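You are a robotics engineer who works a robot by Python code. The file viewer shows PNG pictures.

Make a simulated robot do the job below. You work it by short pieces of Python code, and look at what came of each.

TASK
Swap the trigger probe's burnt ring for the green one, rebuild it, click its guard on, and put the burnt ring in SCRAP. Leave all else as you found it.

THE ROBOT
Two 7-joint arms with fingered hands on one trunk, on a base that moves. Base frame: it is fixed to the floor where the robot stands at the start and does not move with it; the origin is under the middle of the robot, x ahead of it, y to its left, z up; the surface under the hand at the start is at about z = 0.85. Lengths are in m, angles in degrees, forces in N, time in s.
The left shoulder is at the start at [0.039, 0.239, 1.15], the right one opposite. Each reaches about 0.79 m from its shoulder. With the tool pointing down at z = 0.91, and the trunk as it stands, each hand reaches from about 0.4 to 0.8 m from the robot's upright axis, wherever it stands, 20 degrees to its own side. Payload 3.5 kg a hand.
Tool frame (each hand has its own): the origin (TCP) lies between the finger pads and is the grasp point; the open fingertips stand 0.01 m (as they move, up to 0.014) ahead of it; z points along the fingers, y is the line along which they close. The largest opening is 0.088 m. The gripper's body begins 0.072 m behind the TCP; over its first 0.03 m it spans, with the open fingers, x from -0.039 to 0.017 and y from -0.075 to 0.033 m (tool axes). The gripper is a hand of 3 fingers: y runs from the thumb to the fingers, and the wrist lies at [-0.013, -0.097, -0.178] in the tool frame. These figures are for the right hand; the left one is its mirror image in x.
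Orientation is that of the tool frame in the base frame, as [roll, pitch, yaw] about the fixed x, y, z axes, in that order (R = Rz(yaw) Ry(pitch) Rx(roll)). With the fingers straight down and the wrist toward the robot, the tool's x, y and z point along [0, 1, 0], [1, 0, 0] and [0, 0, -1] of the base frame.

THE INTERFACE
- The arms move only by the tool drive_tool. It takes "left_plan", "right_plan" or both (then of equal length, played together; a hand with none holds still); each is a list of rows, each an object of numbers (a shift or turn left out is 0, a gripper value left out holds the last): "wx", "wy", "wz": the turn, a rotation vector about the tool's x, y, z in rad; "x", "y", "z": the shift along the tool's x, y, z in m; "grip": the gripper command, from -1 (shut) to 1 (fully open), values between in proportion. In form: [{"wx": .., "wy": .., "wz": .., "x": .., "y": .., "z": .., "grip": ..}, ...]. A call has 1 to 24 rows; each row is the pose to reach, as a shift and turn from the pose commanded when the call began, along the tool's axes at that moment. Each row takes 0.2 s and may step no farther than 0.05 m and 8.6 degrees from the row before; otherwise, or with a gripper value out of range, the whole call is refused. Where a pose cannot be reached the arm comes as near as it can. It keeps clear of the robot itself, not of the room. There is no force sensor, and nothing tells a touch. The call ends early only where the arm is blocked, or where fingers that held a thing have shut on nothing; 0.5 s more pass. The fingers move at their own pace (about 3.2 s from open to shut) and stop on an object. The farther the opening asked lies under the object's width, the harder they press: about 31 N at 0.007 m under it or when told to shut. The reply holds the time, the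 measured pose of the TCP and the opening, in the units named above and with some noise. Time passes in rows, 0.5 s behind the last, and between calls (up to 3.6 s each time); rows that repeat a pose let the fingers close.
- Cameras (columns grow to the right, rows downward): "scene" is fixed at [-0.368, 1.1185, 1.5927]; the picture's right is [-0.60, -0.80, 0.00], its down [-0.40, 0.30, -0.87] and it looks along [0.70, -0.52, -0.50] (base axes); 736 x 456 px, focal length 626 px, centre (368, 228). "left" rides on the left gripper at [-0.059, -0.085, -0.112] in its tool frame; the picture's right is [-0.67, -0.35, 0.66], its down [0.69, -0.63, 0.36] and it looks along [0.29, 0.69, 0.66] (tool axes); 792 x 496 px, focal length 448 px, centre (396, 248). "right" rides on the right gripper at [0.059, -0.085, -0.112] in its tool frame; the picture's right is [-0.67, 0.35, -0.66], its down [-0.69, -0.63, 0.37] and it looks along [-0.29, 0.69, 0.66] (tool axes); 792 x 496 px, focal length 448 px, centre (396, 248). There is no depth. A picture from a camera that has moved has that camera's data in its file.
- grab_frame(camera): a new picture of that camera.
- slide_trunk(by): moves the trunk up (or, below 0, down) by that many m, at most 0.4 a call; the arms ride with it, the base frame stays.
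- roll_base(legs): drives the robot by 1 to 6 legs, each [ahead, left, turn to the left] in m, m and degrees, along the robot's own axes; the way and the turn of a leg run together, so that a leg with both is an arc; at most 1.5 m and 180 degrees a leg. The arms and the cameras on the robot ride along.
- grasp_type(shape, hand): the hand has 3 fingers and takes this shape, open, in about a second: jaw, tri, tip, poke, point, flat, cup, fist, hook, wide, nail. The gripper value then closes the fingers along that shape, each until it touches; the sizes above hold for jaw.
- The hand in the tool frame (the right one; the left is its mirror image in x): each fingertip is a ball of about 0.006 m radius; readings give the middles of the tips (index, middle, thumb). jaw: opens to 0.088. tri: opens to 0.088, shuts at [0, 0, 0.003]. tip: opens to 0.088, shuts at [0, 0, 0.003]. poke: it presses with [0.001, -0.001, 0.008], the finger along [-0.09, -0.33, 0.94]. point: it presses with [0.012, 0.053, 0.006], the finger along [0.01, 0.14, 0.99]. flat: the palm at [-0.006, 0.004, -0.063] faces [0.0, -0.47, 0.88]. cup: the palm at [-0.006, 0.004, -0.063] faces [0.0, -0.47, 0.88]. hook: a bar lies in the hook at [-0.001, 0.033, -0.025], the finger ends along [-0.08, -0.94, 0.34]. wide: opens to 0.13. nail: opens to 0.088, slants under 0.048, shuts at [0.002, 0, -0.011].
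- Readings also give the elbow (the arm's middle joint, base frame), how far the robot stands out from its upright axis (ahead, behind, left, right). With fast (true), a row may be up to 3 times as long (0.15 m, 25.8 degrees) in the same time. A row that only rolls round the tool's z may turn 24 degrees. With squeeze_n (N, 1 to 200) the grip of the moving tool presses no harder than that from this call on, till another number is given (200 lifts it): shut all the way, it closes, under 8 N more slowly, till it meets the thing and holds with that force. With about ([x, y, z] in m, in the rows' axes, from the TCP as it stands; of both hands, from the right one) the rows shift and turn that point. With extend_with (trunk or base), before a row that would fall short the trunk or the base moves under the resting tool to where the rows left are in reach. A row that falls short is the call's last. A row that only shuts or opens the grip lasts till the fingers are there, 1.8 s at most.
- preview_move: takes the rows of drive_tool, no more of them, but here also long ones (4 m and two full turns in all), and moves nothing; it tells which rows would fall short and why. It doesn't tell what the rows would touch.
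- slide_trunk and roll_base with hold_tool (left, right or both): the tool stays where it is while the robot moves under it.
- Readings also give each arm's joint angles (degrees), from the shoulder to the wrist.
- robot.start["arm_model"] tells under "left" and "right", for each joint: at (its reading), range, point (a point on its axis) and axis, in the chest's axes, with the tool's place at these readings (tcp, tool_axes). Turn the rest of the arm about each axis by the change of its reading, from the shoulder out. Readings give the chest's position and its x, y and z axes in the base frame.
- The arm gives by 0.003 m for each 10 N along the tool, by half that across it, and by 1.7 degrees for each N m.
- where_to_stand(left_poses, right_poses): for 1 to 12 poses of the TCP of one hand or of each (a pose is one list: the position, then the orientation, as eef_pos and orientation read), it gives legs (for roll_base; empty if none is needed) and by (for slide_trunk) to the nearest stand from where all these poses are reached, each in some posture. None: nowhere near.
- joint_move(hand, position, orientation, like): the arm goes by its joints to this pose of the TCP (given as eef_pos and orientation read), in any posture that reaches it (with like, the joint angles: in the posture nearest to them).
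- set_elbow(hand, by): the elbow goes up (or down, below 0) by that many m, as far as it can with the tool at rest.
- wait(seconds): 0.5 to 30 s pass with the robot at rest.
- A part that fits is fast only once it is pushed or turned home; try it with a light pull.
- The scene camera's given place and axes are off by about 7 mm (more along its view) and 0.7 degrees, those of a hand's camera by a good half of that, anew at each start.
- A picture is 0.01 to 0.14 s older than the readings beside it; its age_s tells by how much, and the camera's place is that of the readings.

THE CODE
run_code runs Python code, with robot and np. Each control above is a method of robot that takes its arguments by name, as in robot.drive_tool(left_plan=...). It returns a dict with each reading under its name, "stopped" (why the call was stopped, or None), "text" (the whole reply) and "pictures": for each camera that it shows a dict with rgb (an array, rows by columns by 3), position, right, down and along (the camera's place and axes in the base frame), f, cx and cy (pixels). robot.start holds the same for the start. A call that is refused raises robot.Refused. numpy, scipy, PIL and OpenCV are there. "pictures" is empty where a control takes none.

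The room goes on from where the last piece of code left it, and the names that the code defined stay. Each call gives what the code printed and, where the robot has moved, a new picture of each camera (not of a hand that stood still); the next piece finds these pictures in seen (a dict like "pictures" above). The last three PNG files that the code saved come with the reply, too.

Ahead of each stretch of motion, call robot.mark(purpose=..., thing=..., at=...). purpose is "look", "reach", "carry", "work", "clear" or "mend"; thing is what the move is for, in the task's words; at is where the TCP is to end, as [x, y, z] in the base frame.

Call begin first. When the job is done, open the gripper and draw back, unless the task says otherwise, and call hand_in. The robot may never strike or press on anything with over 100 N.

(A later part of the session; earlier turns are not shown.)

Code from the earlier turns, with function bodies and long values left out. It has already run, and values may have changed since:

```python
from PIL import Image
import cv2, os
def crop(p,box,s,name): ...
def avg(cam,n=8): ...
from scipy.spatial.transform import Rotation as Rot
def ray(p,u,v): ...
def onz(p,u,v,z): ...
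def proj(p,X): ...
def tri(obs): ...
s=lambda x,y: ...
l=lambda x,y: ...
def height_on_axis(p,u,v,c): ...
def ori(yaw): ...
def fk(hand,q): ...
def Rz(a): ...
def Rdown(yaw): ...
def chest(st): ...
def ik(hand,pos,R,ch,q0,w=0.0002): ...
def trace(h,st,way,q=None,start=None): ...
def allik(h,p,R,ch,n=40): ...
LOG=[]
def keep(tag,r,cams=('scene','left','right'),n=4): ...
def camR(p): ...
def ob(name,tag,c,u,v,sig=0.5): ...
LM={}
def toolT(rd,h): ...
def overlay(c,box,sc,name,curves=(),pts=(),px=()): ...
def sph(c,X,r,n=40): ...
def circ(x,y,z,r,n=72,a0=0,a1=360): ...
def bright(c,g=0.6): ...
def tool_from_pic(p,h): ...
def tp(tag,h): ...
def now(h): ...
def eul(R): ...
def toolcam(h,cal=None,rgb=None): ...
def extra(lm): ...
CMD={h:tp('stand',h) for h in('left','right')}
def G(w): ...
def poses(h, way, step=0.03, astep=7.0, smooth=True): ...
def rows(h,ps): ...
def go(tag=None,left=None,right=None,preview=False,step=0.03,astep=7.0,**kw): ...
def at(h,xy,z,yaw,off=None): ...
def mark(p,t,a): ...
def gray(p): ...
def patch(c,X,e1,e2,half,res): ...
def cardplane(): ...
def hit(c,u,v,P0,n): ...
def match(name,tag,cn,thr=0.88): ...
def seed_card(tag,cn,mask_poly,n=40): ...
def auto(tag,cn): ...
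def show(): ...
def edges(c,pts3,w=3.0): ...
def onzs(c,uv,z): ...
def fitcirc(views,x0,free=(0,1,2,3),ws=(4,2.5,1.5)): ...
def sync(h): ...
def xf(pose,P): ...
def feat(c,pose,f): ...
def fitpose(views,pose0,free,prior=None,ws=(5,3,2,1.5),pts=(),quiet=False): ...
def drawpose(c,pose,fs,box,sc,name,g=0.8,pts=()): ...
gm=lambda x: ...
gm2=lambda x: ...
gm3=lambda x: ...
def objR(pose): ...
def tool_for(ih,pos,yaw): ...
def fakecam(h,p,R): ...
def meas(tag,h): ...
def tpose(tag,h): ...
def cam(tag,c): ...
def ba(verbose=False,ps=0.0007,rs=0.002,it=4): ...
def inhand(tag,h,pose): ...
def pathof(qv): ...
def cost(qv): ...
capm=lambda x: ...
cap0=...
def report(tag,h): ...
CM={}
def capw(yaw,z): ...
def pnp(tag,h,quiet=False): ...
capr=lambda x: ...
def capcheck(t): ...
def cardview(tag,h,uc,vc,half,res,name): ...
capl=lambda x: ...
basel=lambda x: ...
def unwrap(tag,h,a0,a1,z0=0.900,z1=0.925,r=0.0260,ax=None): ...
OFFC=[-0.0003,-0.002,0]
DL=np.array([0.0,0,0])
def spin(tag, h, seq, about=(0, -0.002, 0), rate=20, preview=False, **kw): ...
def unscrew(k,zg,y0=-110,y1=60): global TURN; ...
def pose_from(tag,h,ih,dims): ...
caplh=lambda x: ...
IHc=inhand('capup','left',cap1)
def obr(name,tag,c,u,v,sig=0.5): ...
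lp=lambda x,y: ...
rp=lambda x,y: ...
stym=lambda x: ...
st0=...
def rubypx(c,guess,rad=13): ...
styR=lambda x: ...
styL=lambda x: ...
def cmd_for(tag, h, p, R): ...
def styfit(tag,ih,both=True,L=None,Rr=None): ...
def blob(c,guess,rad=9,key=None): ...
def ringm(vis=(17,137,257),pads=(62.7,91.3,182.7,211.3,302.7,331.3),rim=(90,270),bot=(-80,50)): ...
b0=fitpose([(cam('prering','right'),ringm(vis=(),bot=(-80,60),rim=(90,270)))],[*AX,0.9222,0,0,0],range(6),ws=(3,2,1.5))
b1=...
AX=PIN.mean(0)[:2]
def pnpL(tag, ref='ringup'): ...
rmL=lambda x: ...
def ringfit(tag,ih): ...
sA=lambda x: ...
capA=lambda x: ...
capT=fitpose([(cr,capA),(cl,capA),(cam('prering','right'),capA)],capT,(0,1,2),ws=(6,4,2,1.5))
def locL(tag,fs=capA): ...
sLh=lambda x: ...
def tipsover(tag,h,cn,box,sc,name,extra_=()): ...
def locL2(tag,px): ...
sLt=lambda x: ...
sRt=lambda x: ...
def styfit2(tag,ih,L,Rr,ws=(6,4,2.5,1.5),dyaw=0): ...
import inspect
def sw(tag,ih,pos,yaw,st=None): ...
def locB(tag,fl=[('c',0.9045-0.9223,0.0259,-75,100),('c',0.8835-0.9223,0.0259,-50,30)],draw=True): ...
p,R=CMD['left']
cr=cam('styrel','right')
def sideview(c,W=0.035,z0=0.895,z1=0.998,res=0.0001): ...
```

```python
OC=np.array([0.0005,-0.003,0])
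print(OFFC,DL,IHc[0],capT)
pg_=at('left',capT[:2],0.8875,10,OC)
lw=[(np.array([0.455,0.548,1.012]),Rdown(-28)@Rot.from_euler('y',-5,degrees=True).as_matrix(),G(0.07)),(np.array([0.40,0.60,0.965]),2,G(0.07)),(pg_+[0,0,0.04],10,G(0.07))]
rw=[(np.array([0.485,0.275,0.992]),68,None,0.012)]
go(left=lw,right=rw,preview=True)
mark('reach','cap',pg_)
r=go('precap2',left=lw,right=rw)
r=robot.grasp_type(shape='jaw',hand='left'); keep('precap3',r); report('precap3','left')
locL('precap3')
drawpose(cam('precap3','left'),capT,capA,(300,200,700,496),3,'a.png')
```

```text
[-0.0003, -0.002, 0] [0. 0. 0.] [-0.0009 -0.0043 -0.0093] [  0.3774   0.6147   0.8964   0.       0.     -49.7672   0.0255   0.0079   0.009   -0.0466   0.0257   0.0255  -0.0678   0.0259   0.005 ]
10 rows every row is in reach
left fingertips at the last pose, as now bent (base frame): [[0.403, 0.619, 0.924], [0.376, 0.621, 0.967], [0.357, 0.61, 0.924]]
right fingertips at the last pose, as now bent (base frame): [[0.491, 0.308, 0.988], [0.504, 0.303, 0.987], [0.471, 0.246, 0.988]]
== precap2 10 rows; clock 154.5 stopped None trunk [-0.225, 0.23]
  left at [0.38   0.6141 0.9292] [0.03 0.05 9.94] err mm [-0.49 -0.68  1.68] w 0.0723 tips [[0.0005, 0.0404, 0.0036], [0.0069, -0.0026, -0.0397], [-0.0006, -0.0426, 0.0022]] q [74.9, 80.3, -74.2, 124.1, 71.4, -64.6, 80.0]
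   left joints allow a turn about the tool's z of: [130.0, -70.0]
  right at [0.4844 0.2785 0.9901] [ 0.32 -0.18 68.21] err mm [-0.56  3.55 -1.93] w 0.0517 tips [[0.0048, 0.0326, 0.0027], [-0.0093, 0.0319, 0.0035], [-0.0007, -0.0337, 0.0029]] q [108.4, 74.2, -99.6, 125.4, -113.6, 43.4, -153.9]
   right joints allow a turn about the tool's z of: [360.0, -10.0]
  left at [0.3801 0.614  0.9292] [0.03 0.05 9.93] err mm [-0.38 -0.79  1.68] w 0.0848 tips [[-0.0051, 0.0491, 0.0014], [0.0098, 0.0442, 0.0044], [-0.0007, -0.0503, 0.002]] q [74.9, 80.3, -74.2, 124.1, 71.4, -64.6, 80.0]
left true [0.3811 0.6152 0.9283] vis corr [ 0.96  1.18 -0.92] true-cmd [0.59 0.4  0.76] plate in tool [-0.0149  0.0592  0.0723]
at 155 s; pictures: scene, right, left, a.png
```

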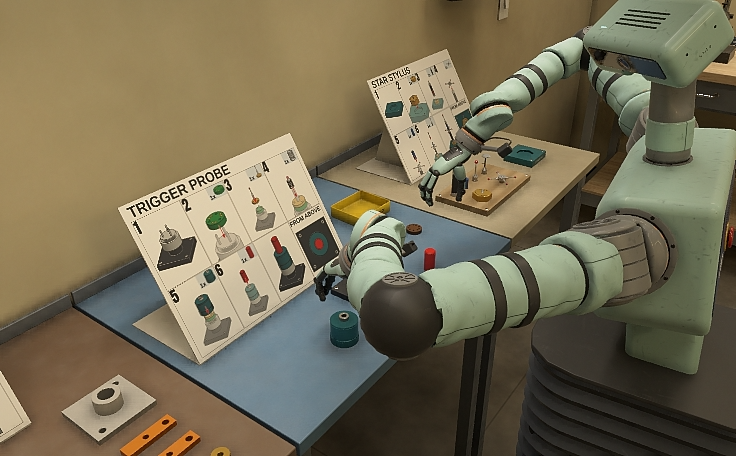

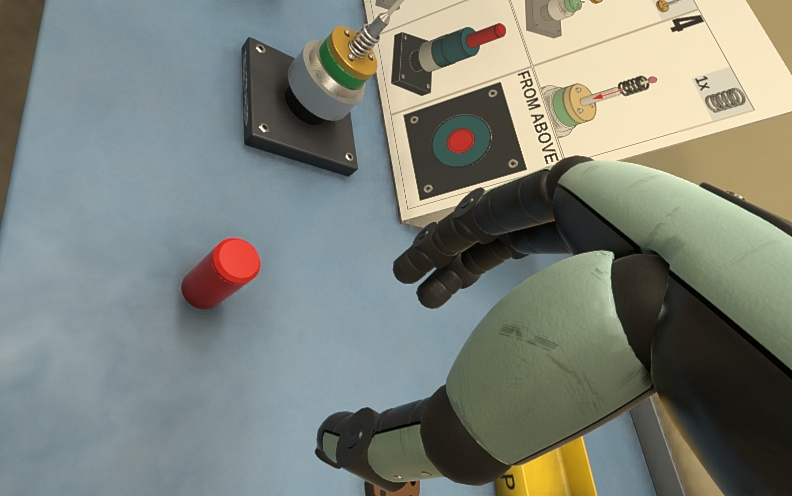

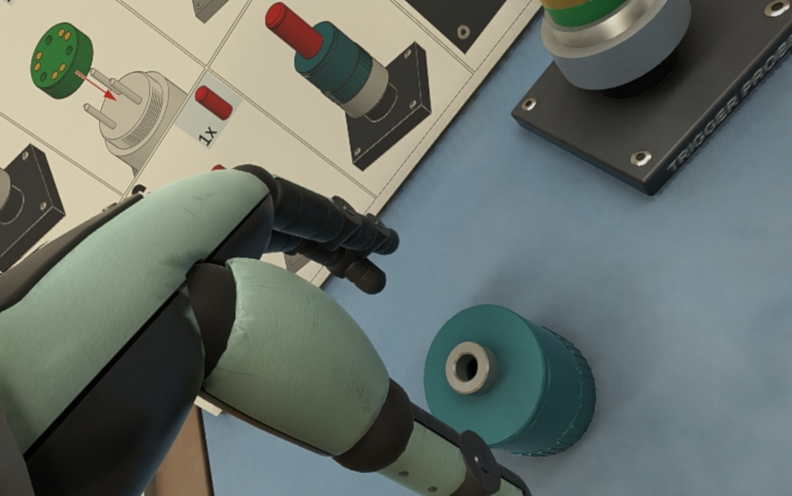

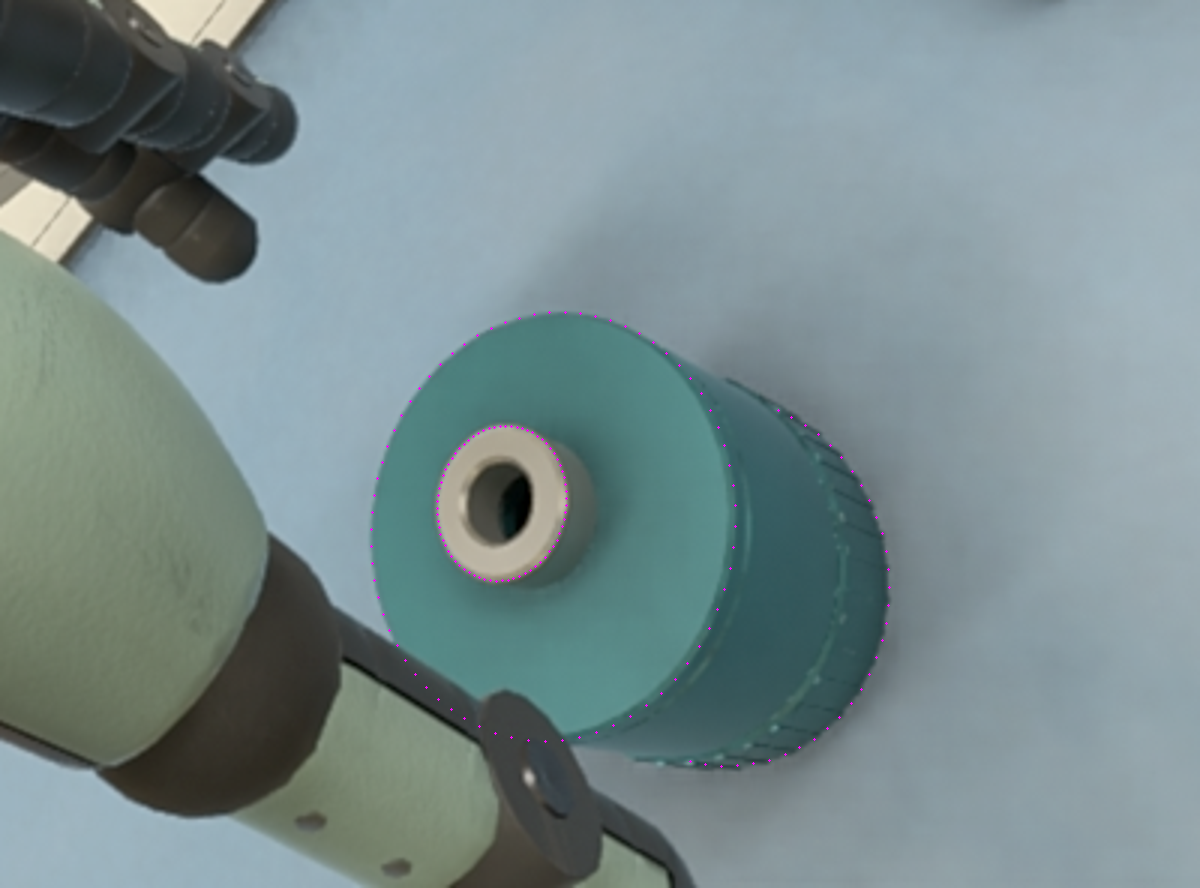

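```python
pg2=at('left',capT[:2],0.8862,10,[0.0002,-0.0025,0])-np.array([0.0006,0.0004,0.0008])
mark('reach','cap',pg2)
r=go('capgrip2',left=[(pg2+[0,0,0.012],10,G(0.068),0.016),(pg2,10,G(0.062),0.006),(pg2,10,-1),(pg2,10,-1)],squeeze_n=15)
pnp('capgrip2','left')
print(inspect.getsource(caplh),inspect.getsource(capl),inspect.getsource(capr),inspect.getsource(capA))
c2_=fitpose([(cam('capgrip2','left'),caplh)],capT,(0,1,2,3,4),ws=(6,4,2,1.5))
drawpose(cam('capgrip2','left'),c2_,caplh,(300,200,700,496),3,'a.png')
print(inhand('capgrip2','left',c2_)[0])
```

```text
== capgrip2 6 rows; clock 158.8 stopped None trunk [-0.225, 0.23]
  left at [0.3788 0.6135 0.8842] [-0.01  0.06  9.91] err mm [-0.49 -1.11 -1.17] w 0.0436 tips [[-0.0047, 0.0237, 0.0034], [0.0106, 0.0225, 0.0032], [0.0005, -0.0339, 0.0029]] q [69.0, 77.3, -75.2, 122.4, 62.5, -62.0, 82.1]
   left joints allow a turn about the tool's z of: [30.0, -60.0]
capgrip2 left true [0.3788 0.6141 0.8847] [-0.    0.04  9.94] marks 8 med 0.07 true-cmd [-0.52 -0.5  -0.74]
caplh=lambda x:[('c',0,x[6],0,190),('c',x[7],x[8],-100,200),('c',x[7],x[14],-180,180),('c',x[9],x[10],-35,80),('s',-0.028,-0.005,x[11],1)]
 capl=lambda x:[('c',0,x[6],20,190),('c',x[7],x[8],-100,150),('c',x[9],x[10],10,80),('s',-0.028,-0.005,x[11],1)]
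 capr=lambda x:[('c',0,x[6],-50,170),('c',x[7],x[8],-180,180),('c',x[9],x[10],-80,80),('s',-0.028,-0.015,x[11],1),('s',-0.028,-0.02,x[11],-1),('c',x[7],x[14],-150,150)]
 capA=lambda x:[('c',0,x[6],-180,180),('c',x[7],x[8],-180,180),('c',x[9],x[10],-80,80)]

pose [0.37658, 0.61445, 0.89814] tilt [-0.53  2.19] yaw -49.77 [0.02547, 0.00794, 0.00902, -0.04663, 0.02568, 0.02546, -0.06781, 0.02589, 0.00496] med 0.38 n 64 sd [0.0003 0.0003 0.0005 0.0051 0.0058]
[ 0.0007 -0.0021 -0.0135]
at 159 s; pictures: scene, left, a.png
```

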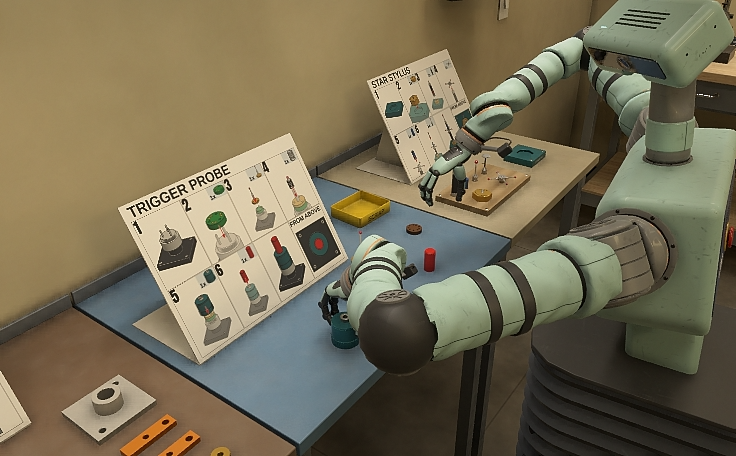

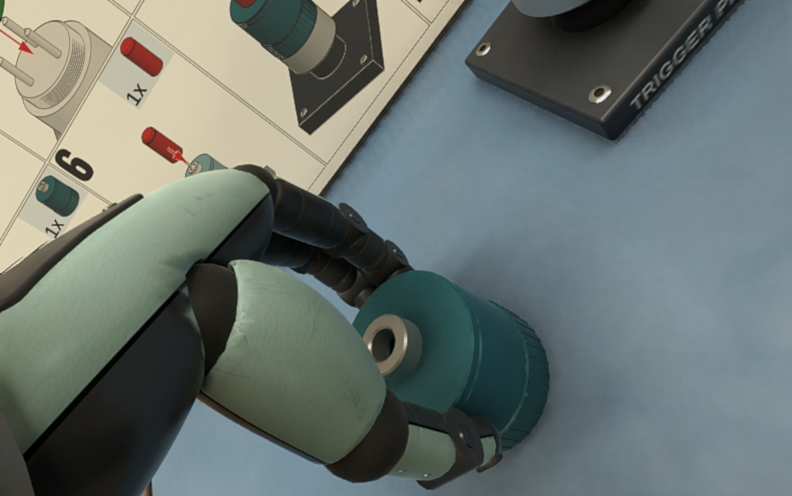

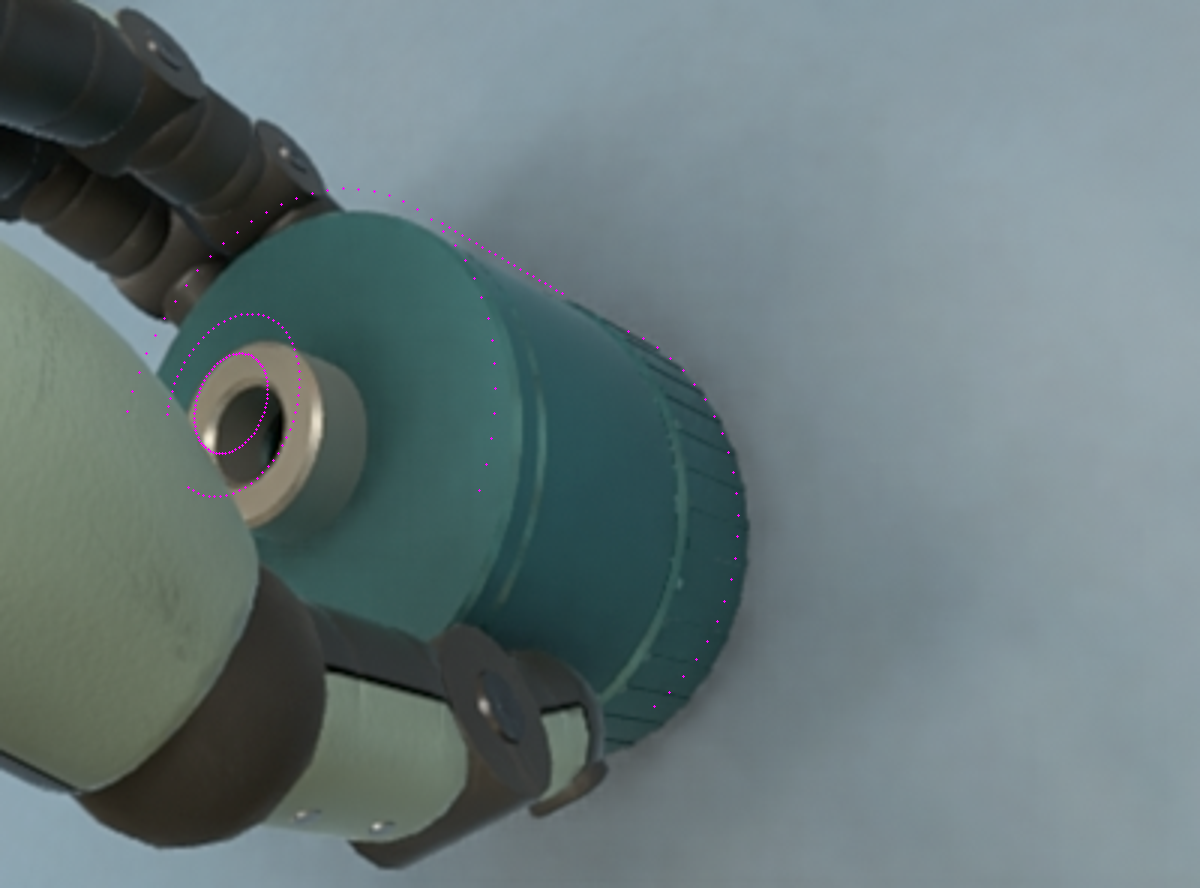

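```python
p,R=tpose('capgrip2','left'); x=capT.copy(); x[:2]=(p+R@[0.0005,-0.0058,0])[:2]
c2_=fitpose([(cam('capgrip2','left'),caplh)],x,(0,1,2,3,4),ws=(8,5,3,2,1.5))
drawpose(cam('capgrip2','left'),c2_,caplh,(300,200,700,496),3,'a.png')
IHc2=inhand('capgrip2','left',c2_); print(IHc2)
```

```text
pose [0.37375, 0.61426, 0.89658] tilt [ 0.01 -0.1 ] yaw -49.77 [0.02547, 0.00794, 0.00902, -0.04663, 0.02568, 0.02546, -0.06781, 0.02589, 0.00496] med 0.36 n 192 sd [0.0002 0.0001 0.0002 0.0031 0.0031]
(array([ 0.001 , -0.005 , -0.0119]), array([[-0.8635,  0.5044,  0.0002],
       [ 0.5044,  0.8635, -0.0024],
       [-0.0014, -0.002 , -1.    ]]))
at 159 s; pictures: a.png
```

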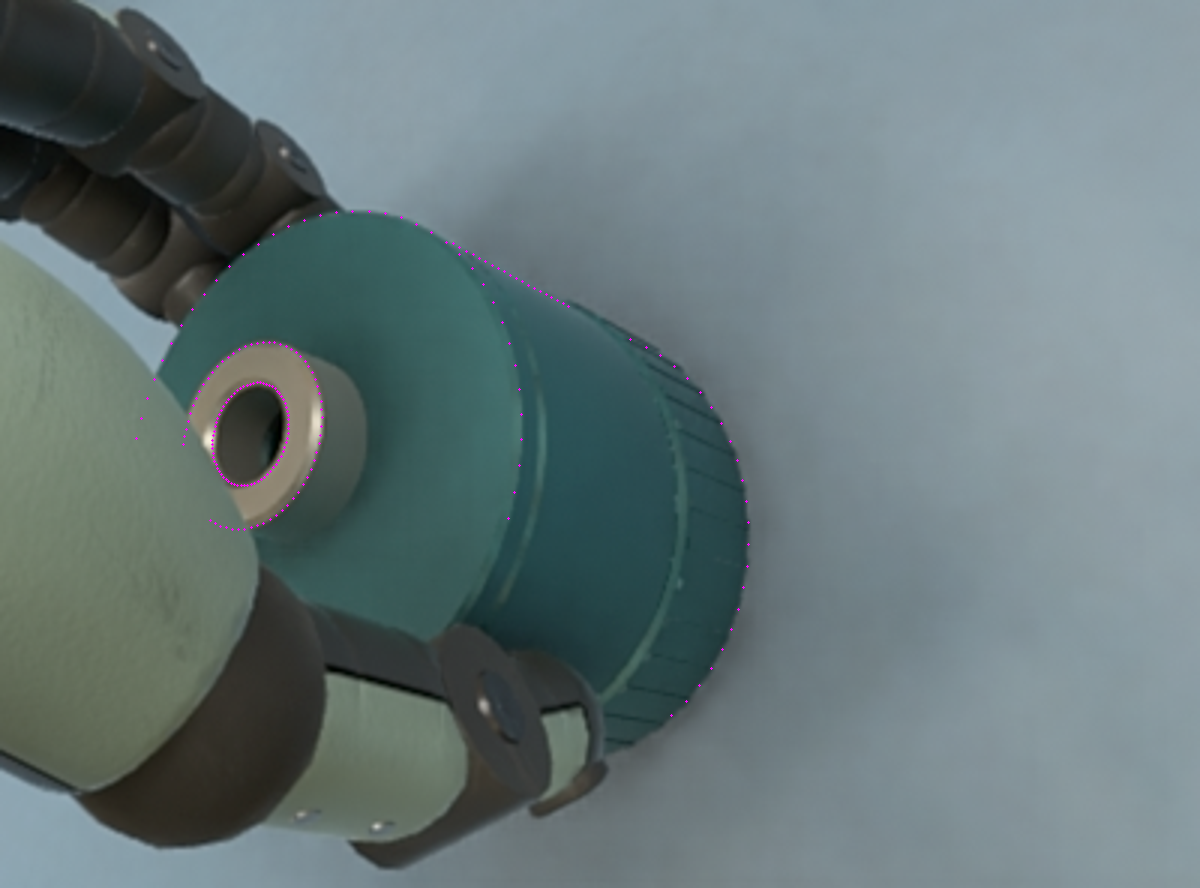

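```python
def cw(ih,xy,ztop,yaw,st=None,d=(0,0,0)):
    R=Rdown(yaw); a=R@ih[1][:,2]; ax=np.cross(a,[0,0,1]); R=Rot.from_rotvec(ax).as_matrix()@R
    p=np.array([*xy,ztop])-R@ih[0]+np.array(d); return (p,R,None) if st is None else (p,R,None,st)
print('earlier true-cmd at yaw 60',[(t,np.round((tpose(t,'left')[0]-CM[(t,'left')][0])*1000,1)) for t in('capun5','capun6','capup')])
p,R=CMD['left']
way=[(p+[0,0,0.015],None,None,0.008),cw(IHc2,(0.392,0.594),0.985,22),cw(IHc2,(0.428,0.555),1.047,42),cw(IHc2,(0.466,0.515),1.053,55),cw(IHc2,AX,1.044,60),cw(IHc2,AX,1.007,60,0.013)]
go(left=way,preview=True)
mark('carry','cap',cw(IHc2,AX,0.954,60)[0])
r=go('capover',left=way)
pnp('capover','left'); pnp('capover','right')
c3_=fitpose([(cam('capover','left'),caplh)],pose_from('capover','left',IHc2,cap0),(0,1,2,3,4),ws=(8,5,3,2,1.5))
IHc3=inhand('capover','left',c3_); print(IHc3[0])
drawpose(cam('capover','left'),c3_,caplh,(300,200,700,496),3,'a.png',pts=[LM[n] for n in('sNR','sFL','sNL','sFR','pinA','pinB','pinC')])
drawpose(cam('capover','right'),c3_,capr,(270,0,450,130),7,'b.png')
```

```text
earlier true-cmd at yaw 60 [('capun5', array([ 0.4,  0.9, -2.1])), ('capun6', array([-0.5,  0.7, -0.1])), ('capup', array([-0.8, -0.3, -1.9]))]
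14 rows every row is in reach
left fingertips at the last pose, as now bent (base frame): [[0.5, 0.521, 0.991], [0.487, 0.529, 0.992], [0.467, 0.474, 0.992]]
== capover 14 rows; clock 162.6 stopped None trunk [-0.225, 0.23]
  left at [0.4852 0.5027 0.9955] [ 0.06  0.2  60.03] err mm [ 0.96 -1.43  0.47] w 0.0432 tips [[-0.0052, 0.0226, 0.0036], [0.0099, 0.0219, 0.0032], [0.0005, -0.0339, 0.0029]] q [107.9, 41.9, -89.9, 98.5, 107.4, -112.9, 153.9]
   left joints allow a turn about the tool's z of: [180.0, -50.0]
capover left true [0.4846 0.5022 0.9954] [ 0.03  0.24 60.03] marks 18 med 0.09 true-cmd [ 0.42 -1.84  0.33]
capover right true [0.484  0.2769 0.991 ] [ 0.34 -0.24 68.21] marks 13 med 0.1 true-cmd None
pose [0.48083, 0.49821, 1.00719] tilt [-0.72 -0.54] yaw 0.32 [0.02547, 0.00794, 0.00902, -0.04663, 0.02568, 0.02546, -0.06781, 0.02589, 0.00496] med 0.31 n 189 sd [0.     0.0002 0.0002 0.0027 0.0033]
[ 0.0013 -0.0054 -0.0118]
at 163 s; pictures: scene, left, a.png, b.png
```

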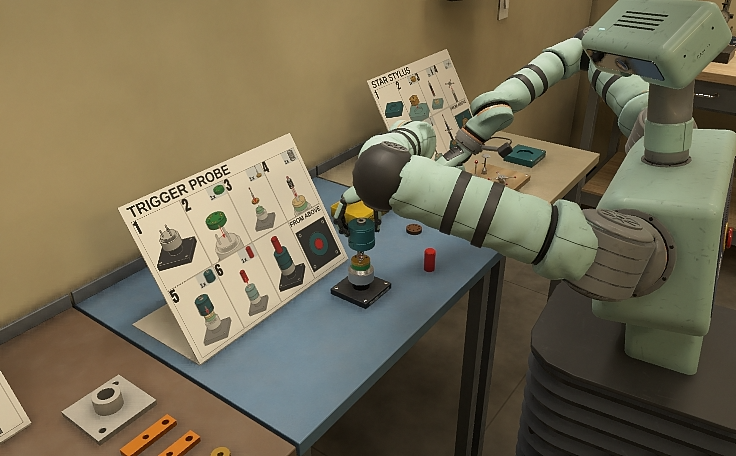

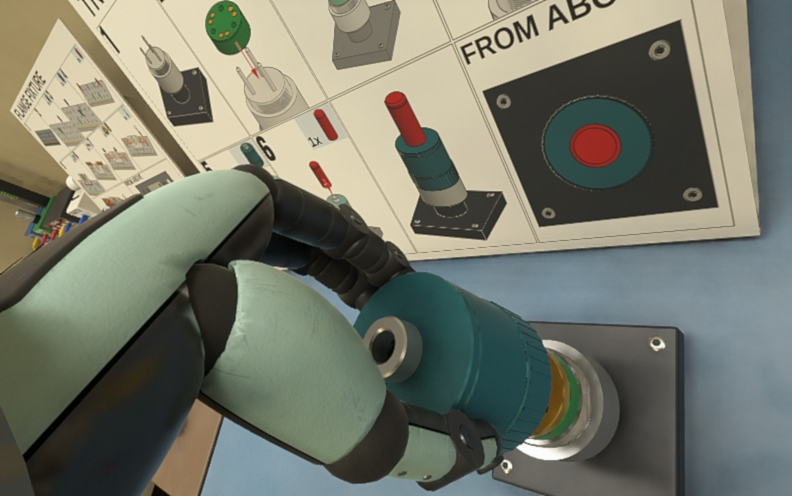

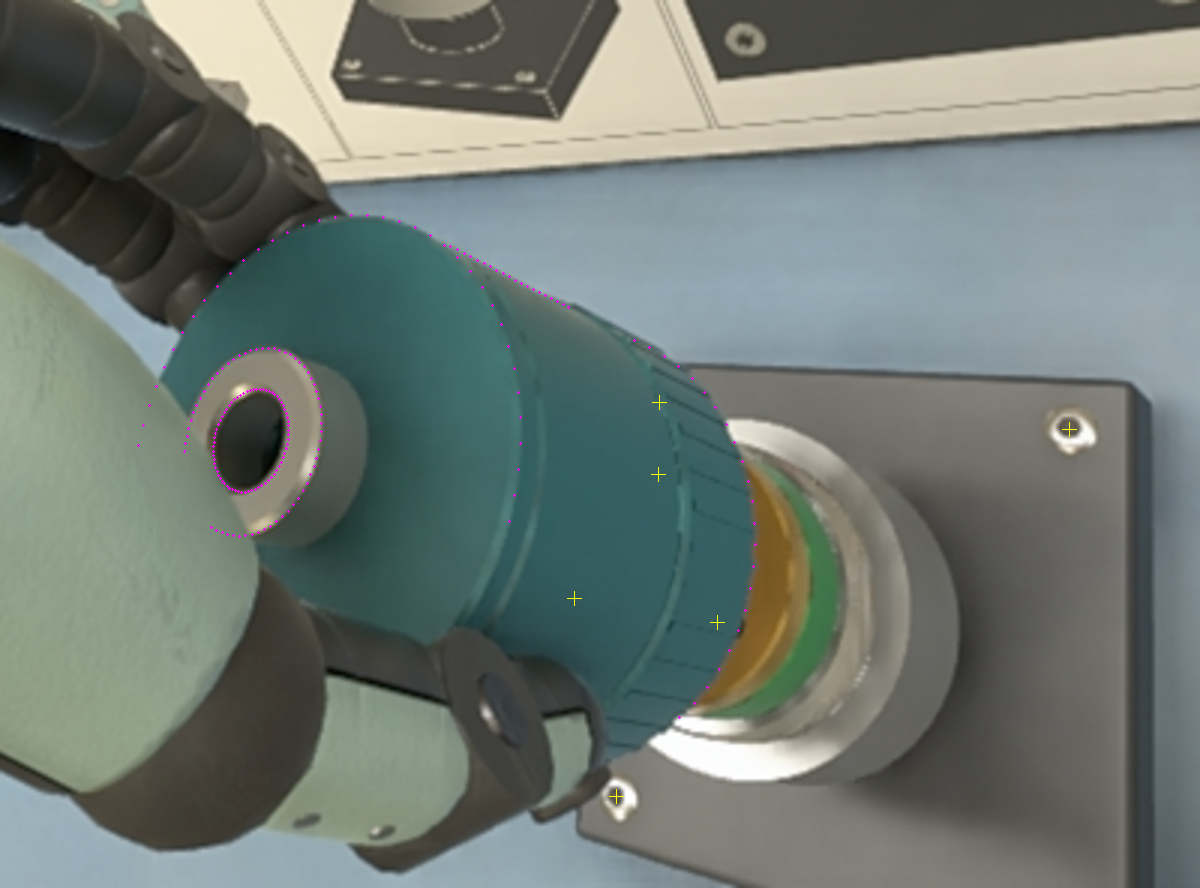

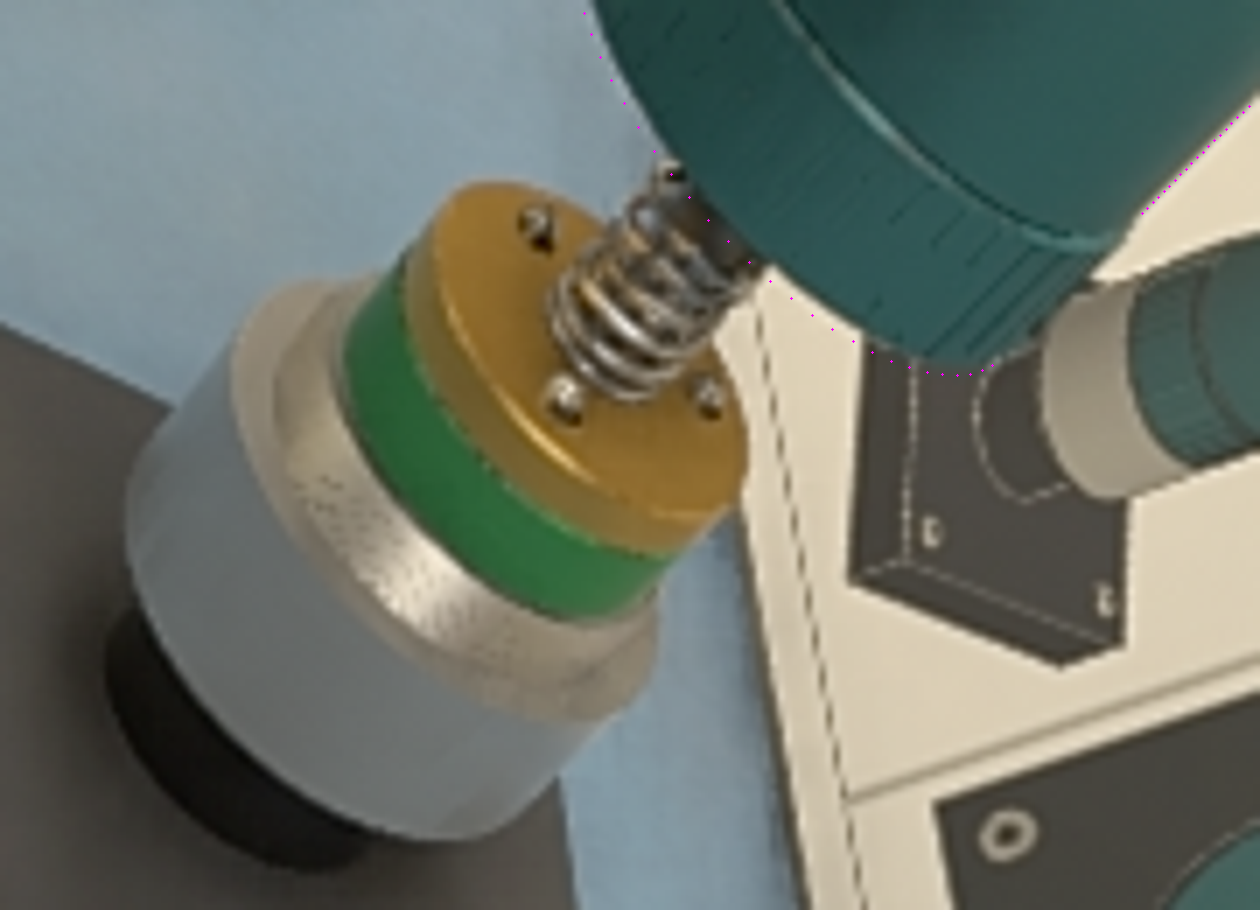

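```python
caprb=lambda x:[('c',x[9],x[10],-50,80),('s',-0.028,-0.015,x[11],-1),('s',-0.028,-0.015,x[11],1)]
c3_=fitpose([(cam('capover','left'),caplh),(cam('capover','right'),caprb)],c3_,(0,1,2,3,4),ws=(3,2,1.5))
IHc3=inhand('capover','left',c3_); print(IHc3[0])
def cw2(tag,ih,xy,z,yaw,st=None):
    p,R=cmd_for(tag,'left',*cw(ih,xy,z,yaw)[:2]); return (p,R,None) if st is None else (p,R,None,st)
T_=[0.4807,0.5001]
way=[cw2('capover',IHc3,T_,1.001,60,0.004),cw2('capover',IHc3,T_,0.979,60,0.003)]
print(way[0][0]-CMD['left'][0],eul(way[0][1]))
r=go('capthr1',left=way)
def capfit(tag,ih,fr=capr):
    pnp(tag,'left'); pnp(tag,'right',True)
    x=fitpose([(cam(tag,'left'),caplh)],pose_from(tag,'left',ih,cap0),(0,1,2,3,4),ws=(8,5,3,2,1.5),quiet=True)
    x=fitpose([(cam(tag,'left'),caplh),(cam(tag,'right'),fr)],x,(0,1,2,3,4),ws=(3,2,1.5))
    ih2=inhand(tag,'left',x); print('in hand',ih2[0],'bottom',xf(x,[0,0,-0.0466])[0])
    drawpose(cam(tag,'left'),x,caplh,(280,200,680,496),3,'a.png',pts=[LM['ruby']])
    drawpose(cam(tag,'right'),x,capr,(270,0,450,130),7,'b.png'); return x,ih2
c4_,IHc4=capfit('capthr1',IHc3,caprb)
```

```text
pose [0.48082, 0.4981, 1.00734] tilt [-0.69 -0.42] yaw 0.32 [0.02547, 0.00794, 0.00902, -0.04663, 0.02568, 0.02546, -0.06781, 0.02589, 0.00496] med 0.25 n 217 sd [0.     0.0002 0.0002 0.0027 0.0033]
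[ 0.0012 -0.0055 -0.0119]
[-0.0002  0.0021 -0.0063] [ 0.72 -0.25 59.97]
== capthr1 10 rows; clock 164.8 stopped None trunk [-0.225, 0.23]
  left at [0.4844 0.5067 0.9662] [ 0.4  -0.21 60.03] err mm [ 0.39  0.51 -0.5 ] w 0.0432 tips [[-0.0052, 0.0226, 0.0036], [0.0099, 0.0219, 0.0032], [0.0005, -0.0339, 0.0029]] q [105.1, 40.8, -91.4, 98.4, 103.4, -111.3, 154.6]
   left joints allow a turn about the tool's z of: [180.0, -50.0]
capthr1 left true [0.4843 0.5065 0.967 ] [ 0.48 -0.27 60.01] marks 16 med 0.14 true-cmd [0.27 0.25 0.3 ]
pose [0.48051, 0.50212, 0.97902] tilt [-0.05 -0.43] yaw 0.3 [0.02547, 0.00794, 0.00902, -0.04663, 0.02568, 0.02546, -0.06781, 0.02589, 0.00496] med 0.3 n 233 sd [0.     0.0002 0.0002 0.0026 0.0031]
in hand [ 0.0012 -0.0056 -0.012 ] bottom [0.4809 0.5021 0.9324]
at 165 s; pictures: scene, left, a.png, b.png
```

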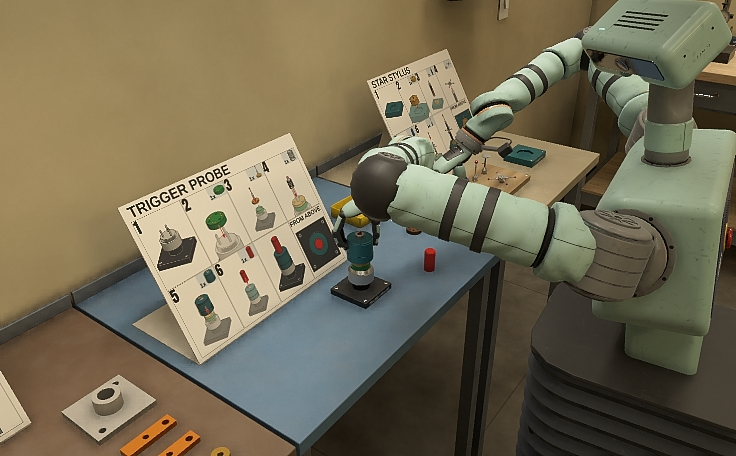

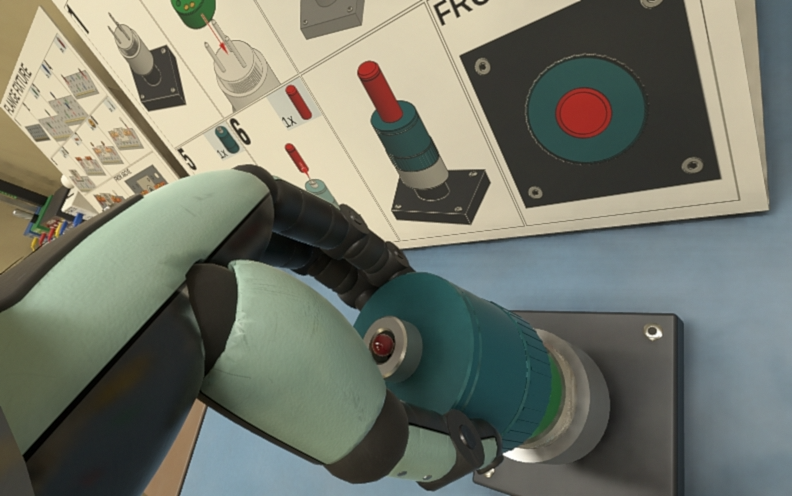

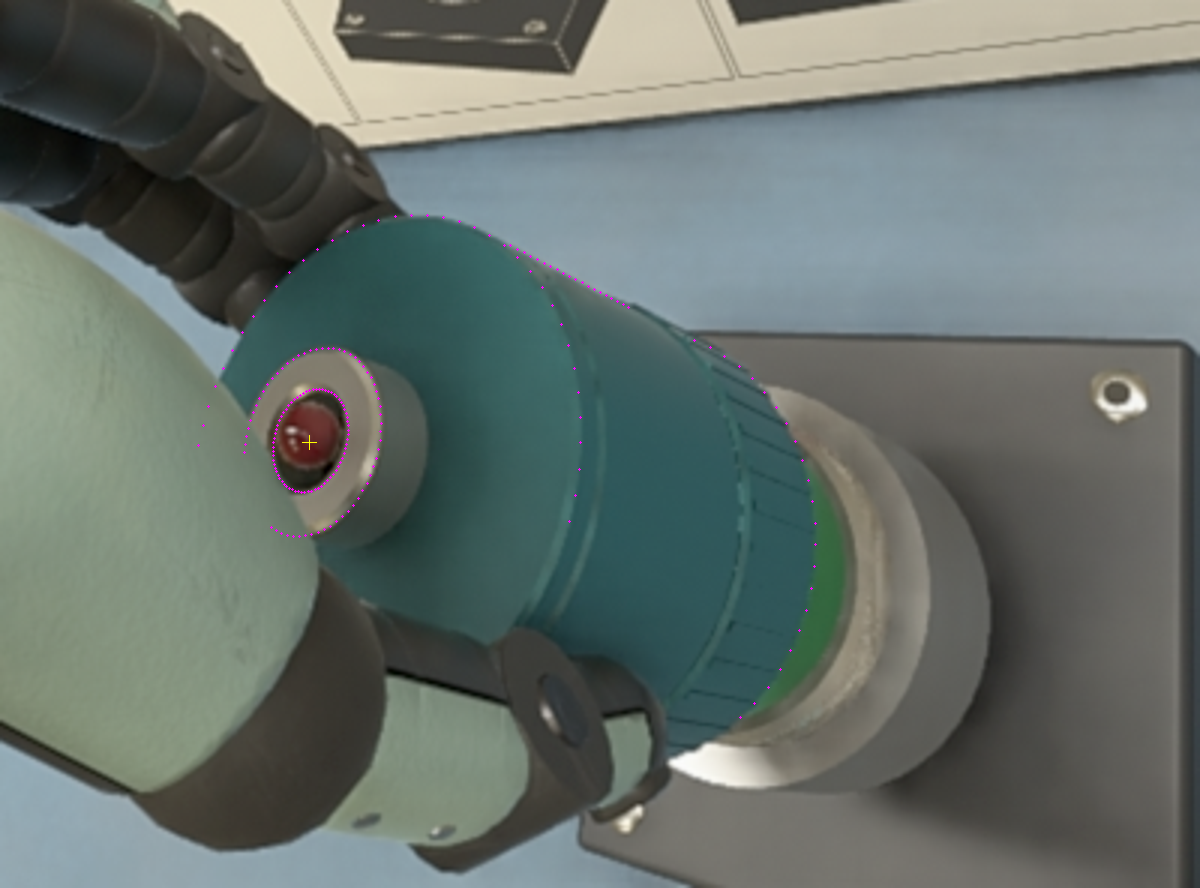

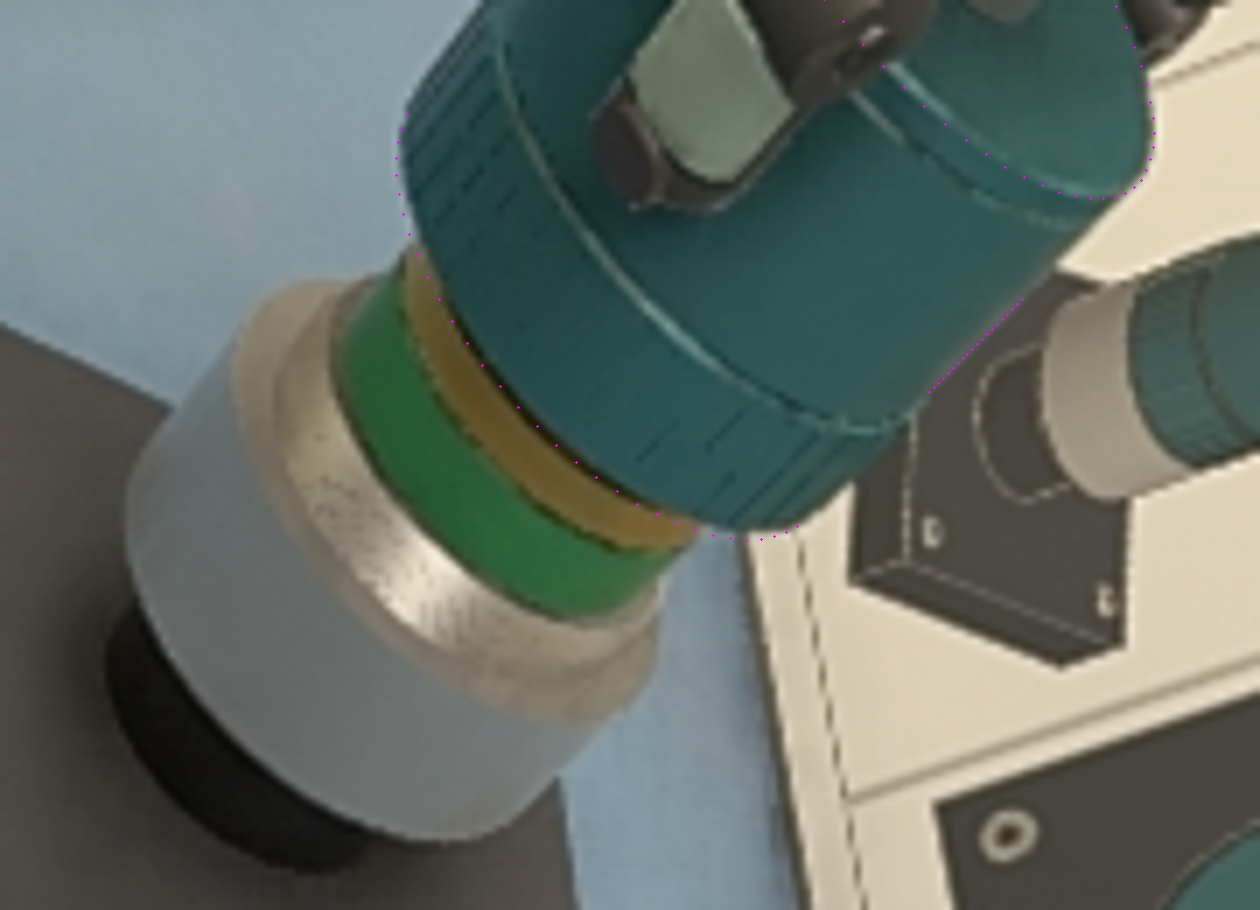

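```python
p,R=CMD['left']
r=go('capthr2',left=[(p+[0,-0.0015,-0.003],None,None,0.002),(p+[0,-0.0015,-0.018],None,None,0.003)])
c5_,IHc5=capfit('capthr2',IHc4,caprb)
```

```text
== capthr2 7 rows; clock 166.5 stopped None trunk [-0.225, 0.23]
  left at [0.4852 0.5049 0.9496] [ 0.4  -0.22 60.01] err mm [1.2  0.22 0.81] w 0.0423 tips [[-0.0052, 0.0226, 0.0036], [0.009, 0.0214, 0.0021], [-0.0007, -0.0355, 0.0023]] q [103.4, 39.8, -92.1, 98.0, 101.1, -110.2, 155.1]
   left joints allow a turn about the tool's z of: [190.0, -50.0]
capthr2 left true [0.4848 0.5055 0.9501] [ 0.47 -0.29 60.02] marks 15 med 0.13 true-cmd [0.8  0.77 1.34]
pose [0.48152, 0.50055, 0.96258] tilt [1.19 1.67] yaw 0.3 [0.02547, 0.00794, 0.00902, -0.04663, 0.02568, 0.02546, -0.06781, 0.02589, 0.00496] med 0.27 n 246 sd [0.     0.0002 0.0002 0.0027 0.0029]
in hand [ 0.0005 -0.0059 -0.0125] bottom [0.4802 0.5015 0.916 ]
at 167 s; pictures: scene, left, a.png, b.png
```

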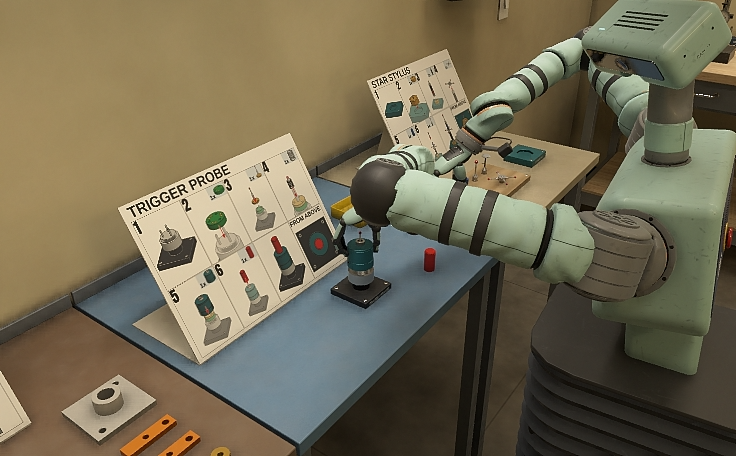

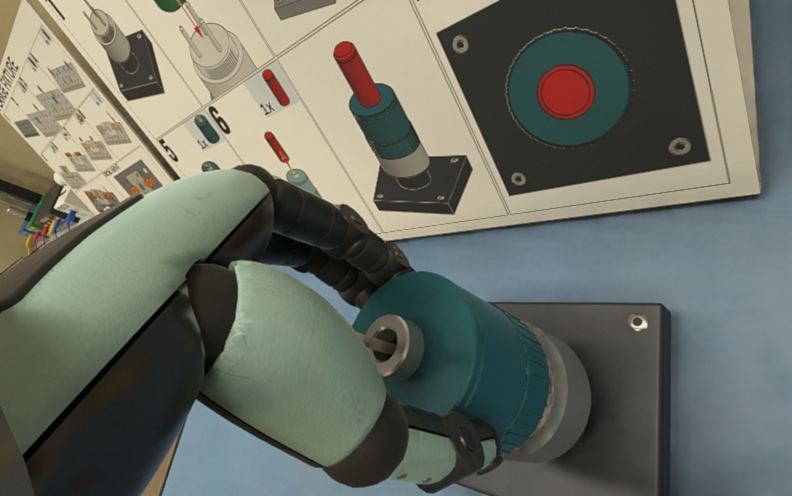

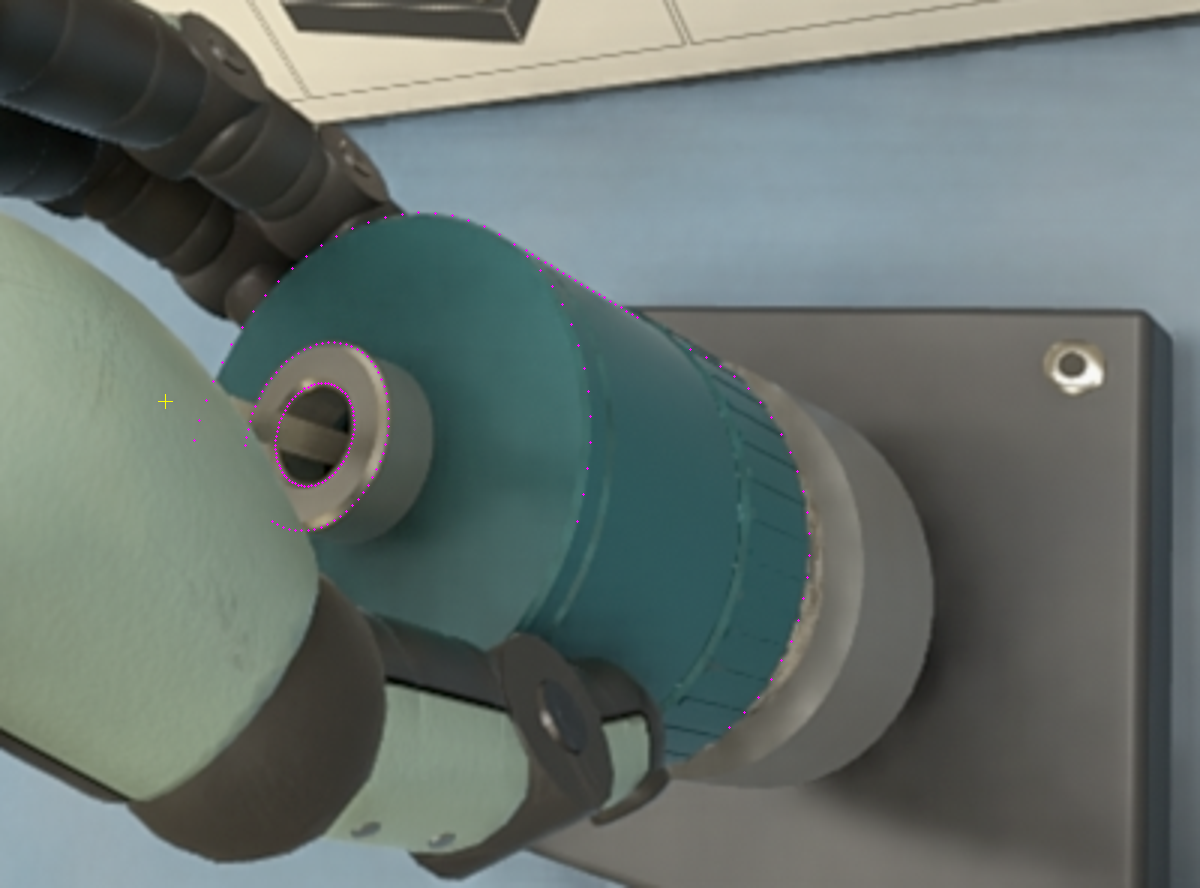

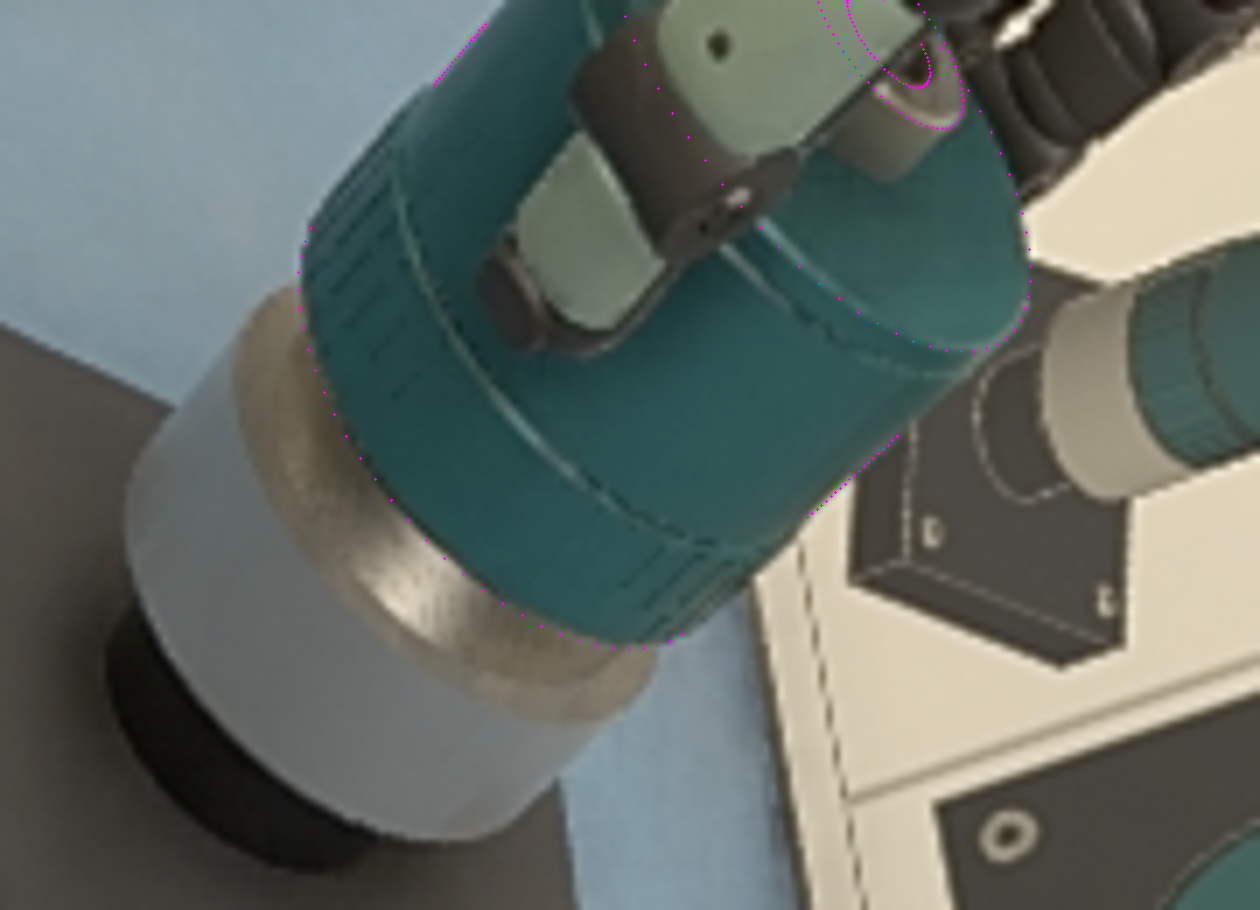

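```python
p,R=CMD['left']
r=go('capthr3',left=[(p+[-0.0004,-0.0012,0],None,None,0.0007)])
c6_,IHc6=capfit('capthr3',IHc5,caprb)
```

```text
== capthr3 2 rows; clock 167.1 stopped None trunk [-0.225, 0.23]
  left at [0.4833 0.5044 0.9491] [ 0.39 -0.23 60.  ] err mm [-0.28  0.84  0.38] w 0.0423 tips [[-0.0052, 0.0226, 0.0036], [0.009, 0.0214, 0.0021], [-0.0007, -0.0355, 0.0023]] q [103.4, 39.6, -92.2, 98.1, 101.1, -110.2, 155.3]
   left joints allow a turn about the tool's z of: [190.0, -50.0]
capthr3 left true [0.4841 0.5044 0.949 ] [ 0.44 -0.27 60.  ] marks 15 med 0.15 true-cmd [0.54 0.89 0.21]
pose [0.48082, 0.49944, 0.96159] tilt [1.14 1.41] yaw 0.29 [0.02547, 0.00794, 0.00902, -0.04663, 0.02568, 0.02546, -0.06781, 0.02589, 0.00496] med 0.29 n 249 sd [0.     0.0002 0.0002 0.0028 0.003 ]
in hand [ 0.0005 -0.0059 -0.0127] bottom [0.4797 0.5004 0.915 ]
at 167 s; pictures: scene, a.png, b.png
```

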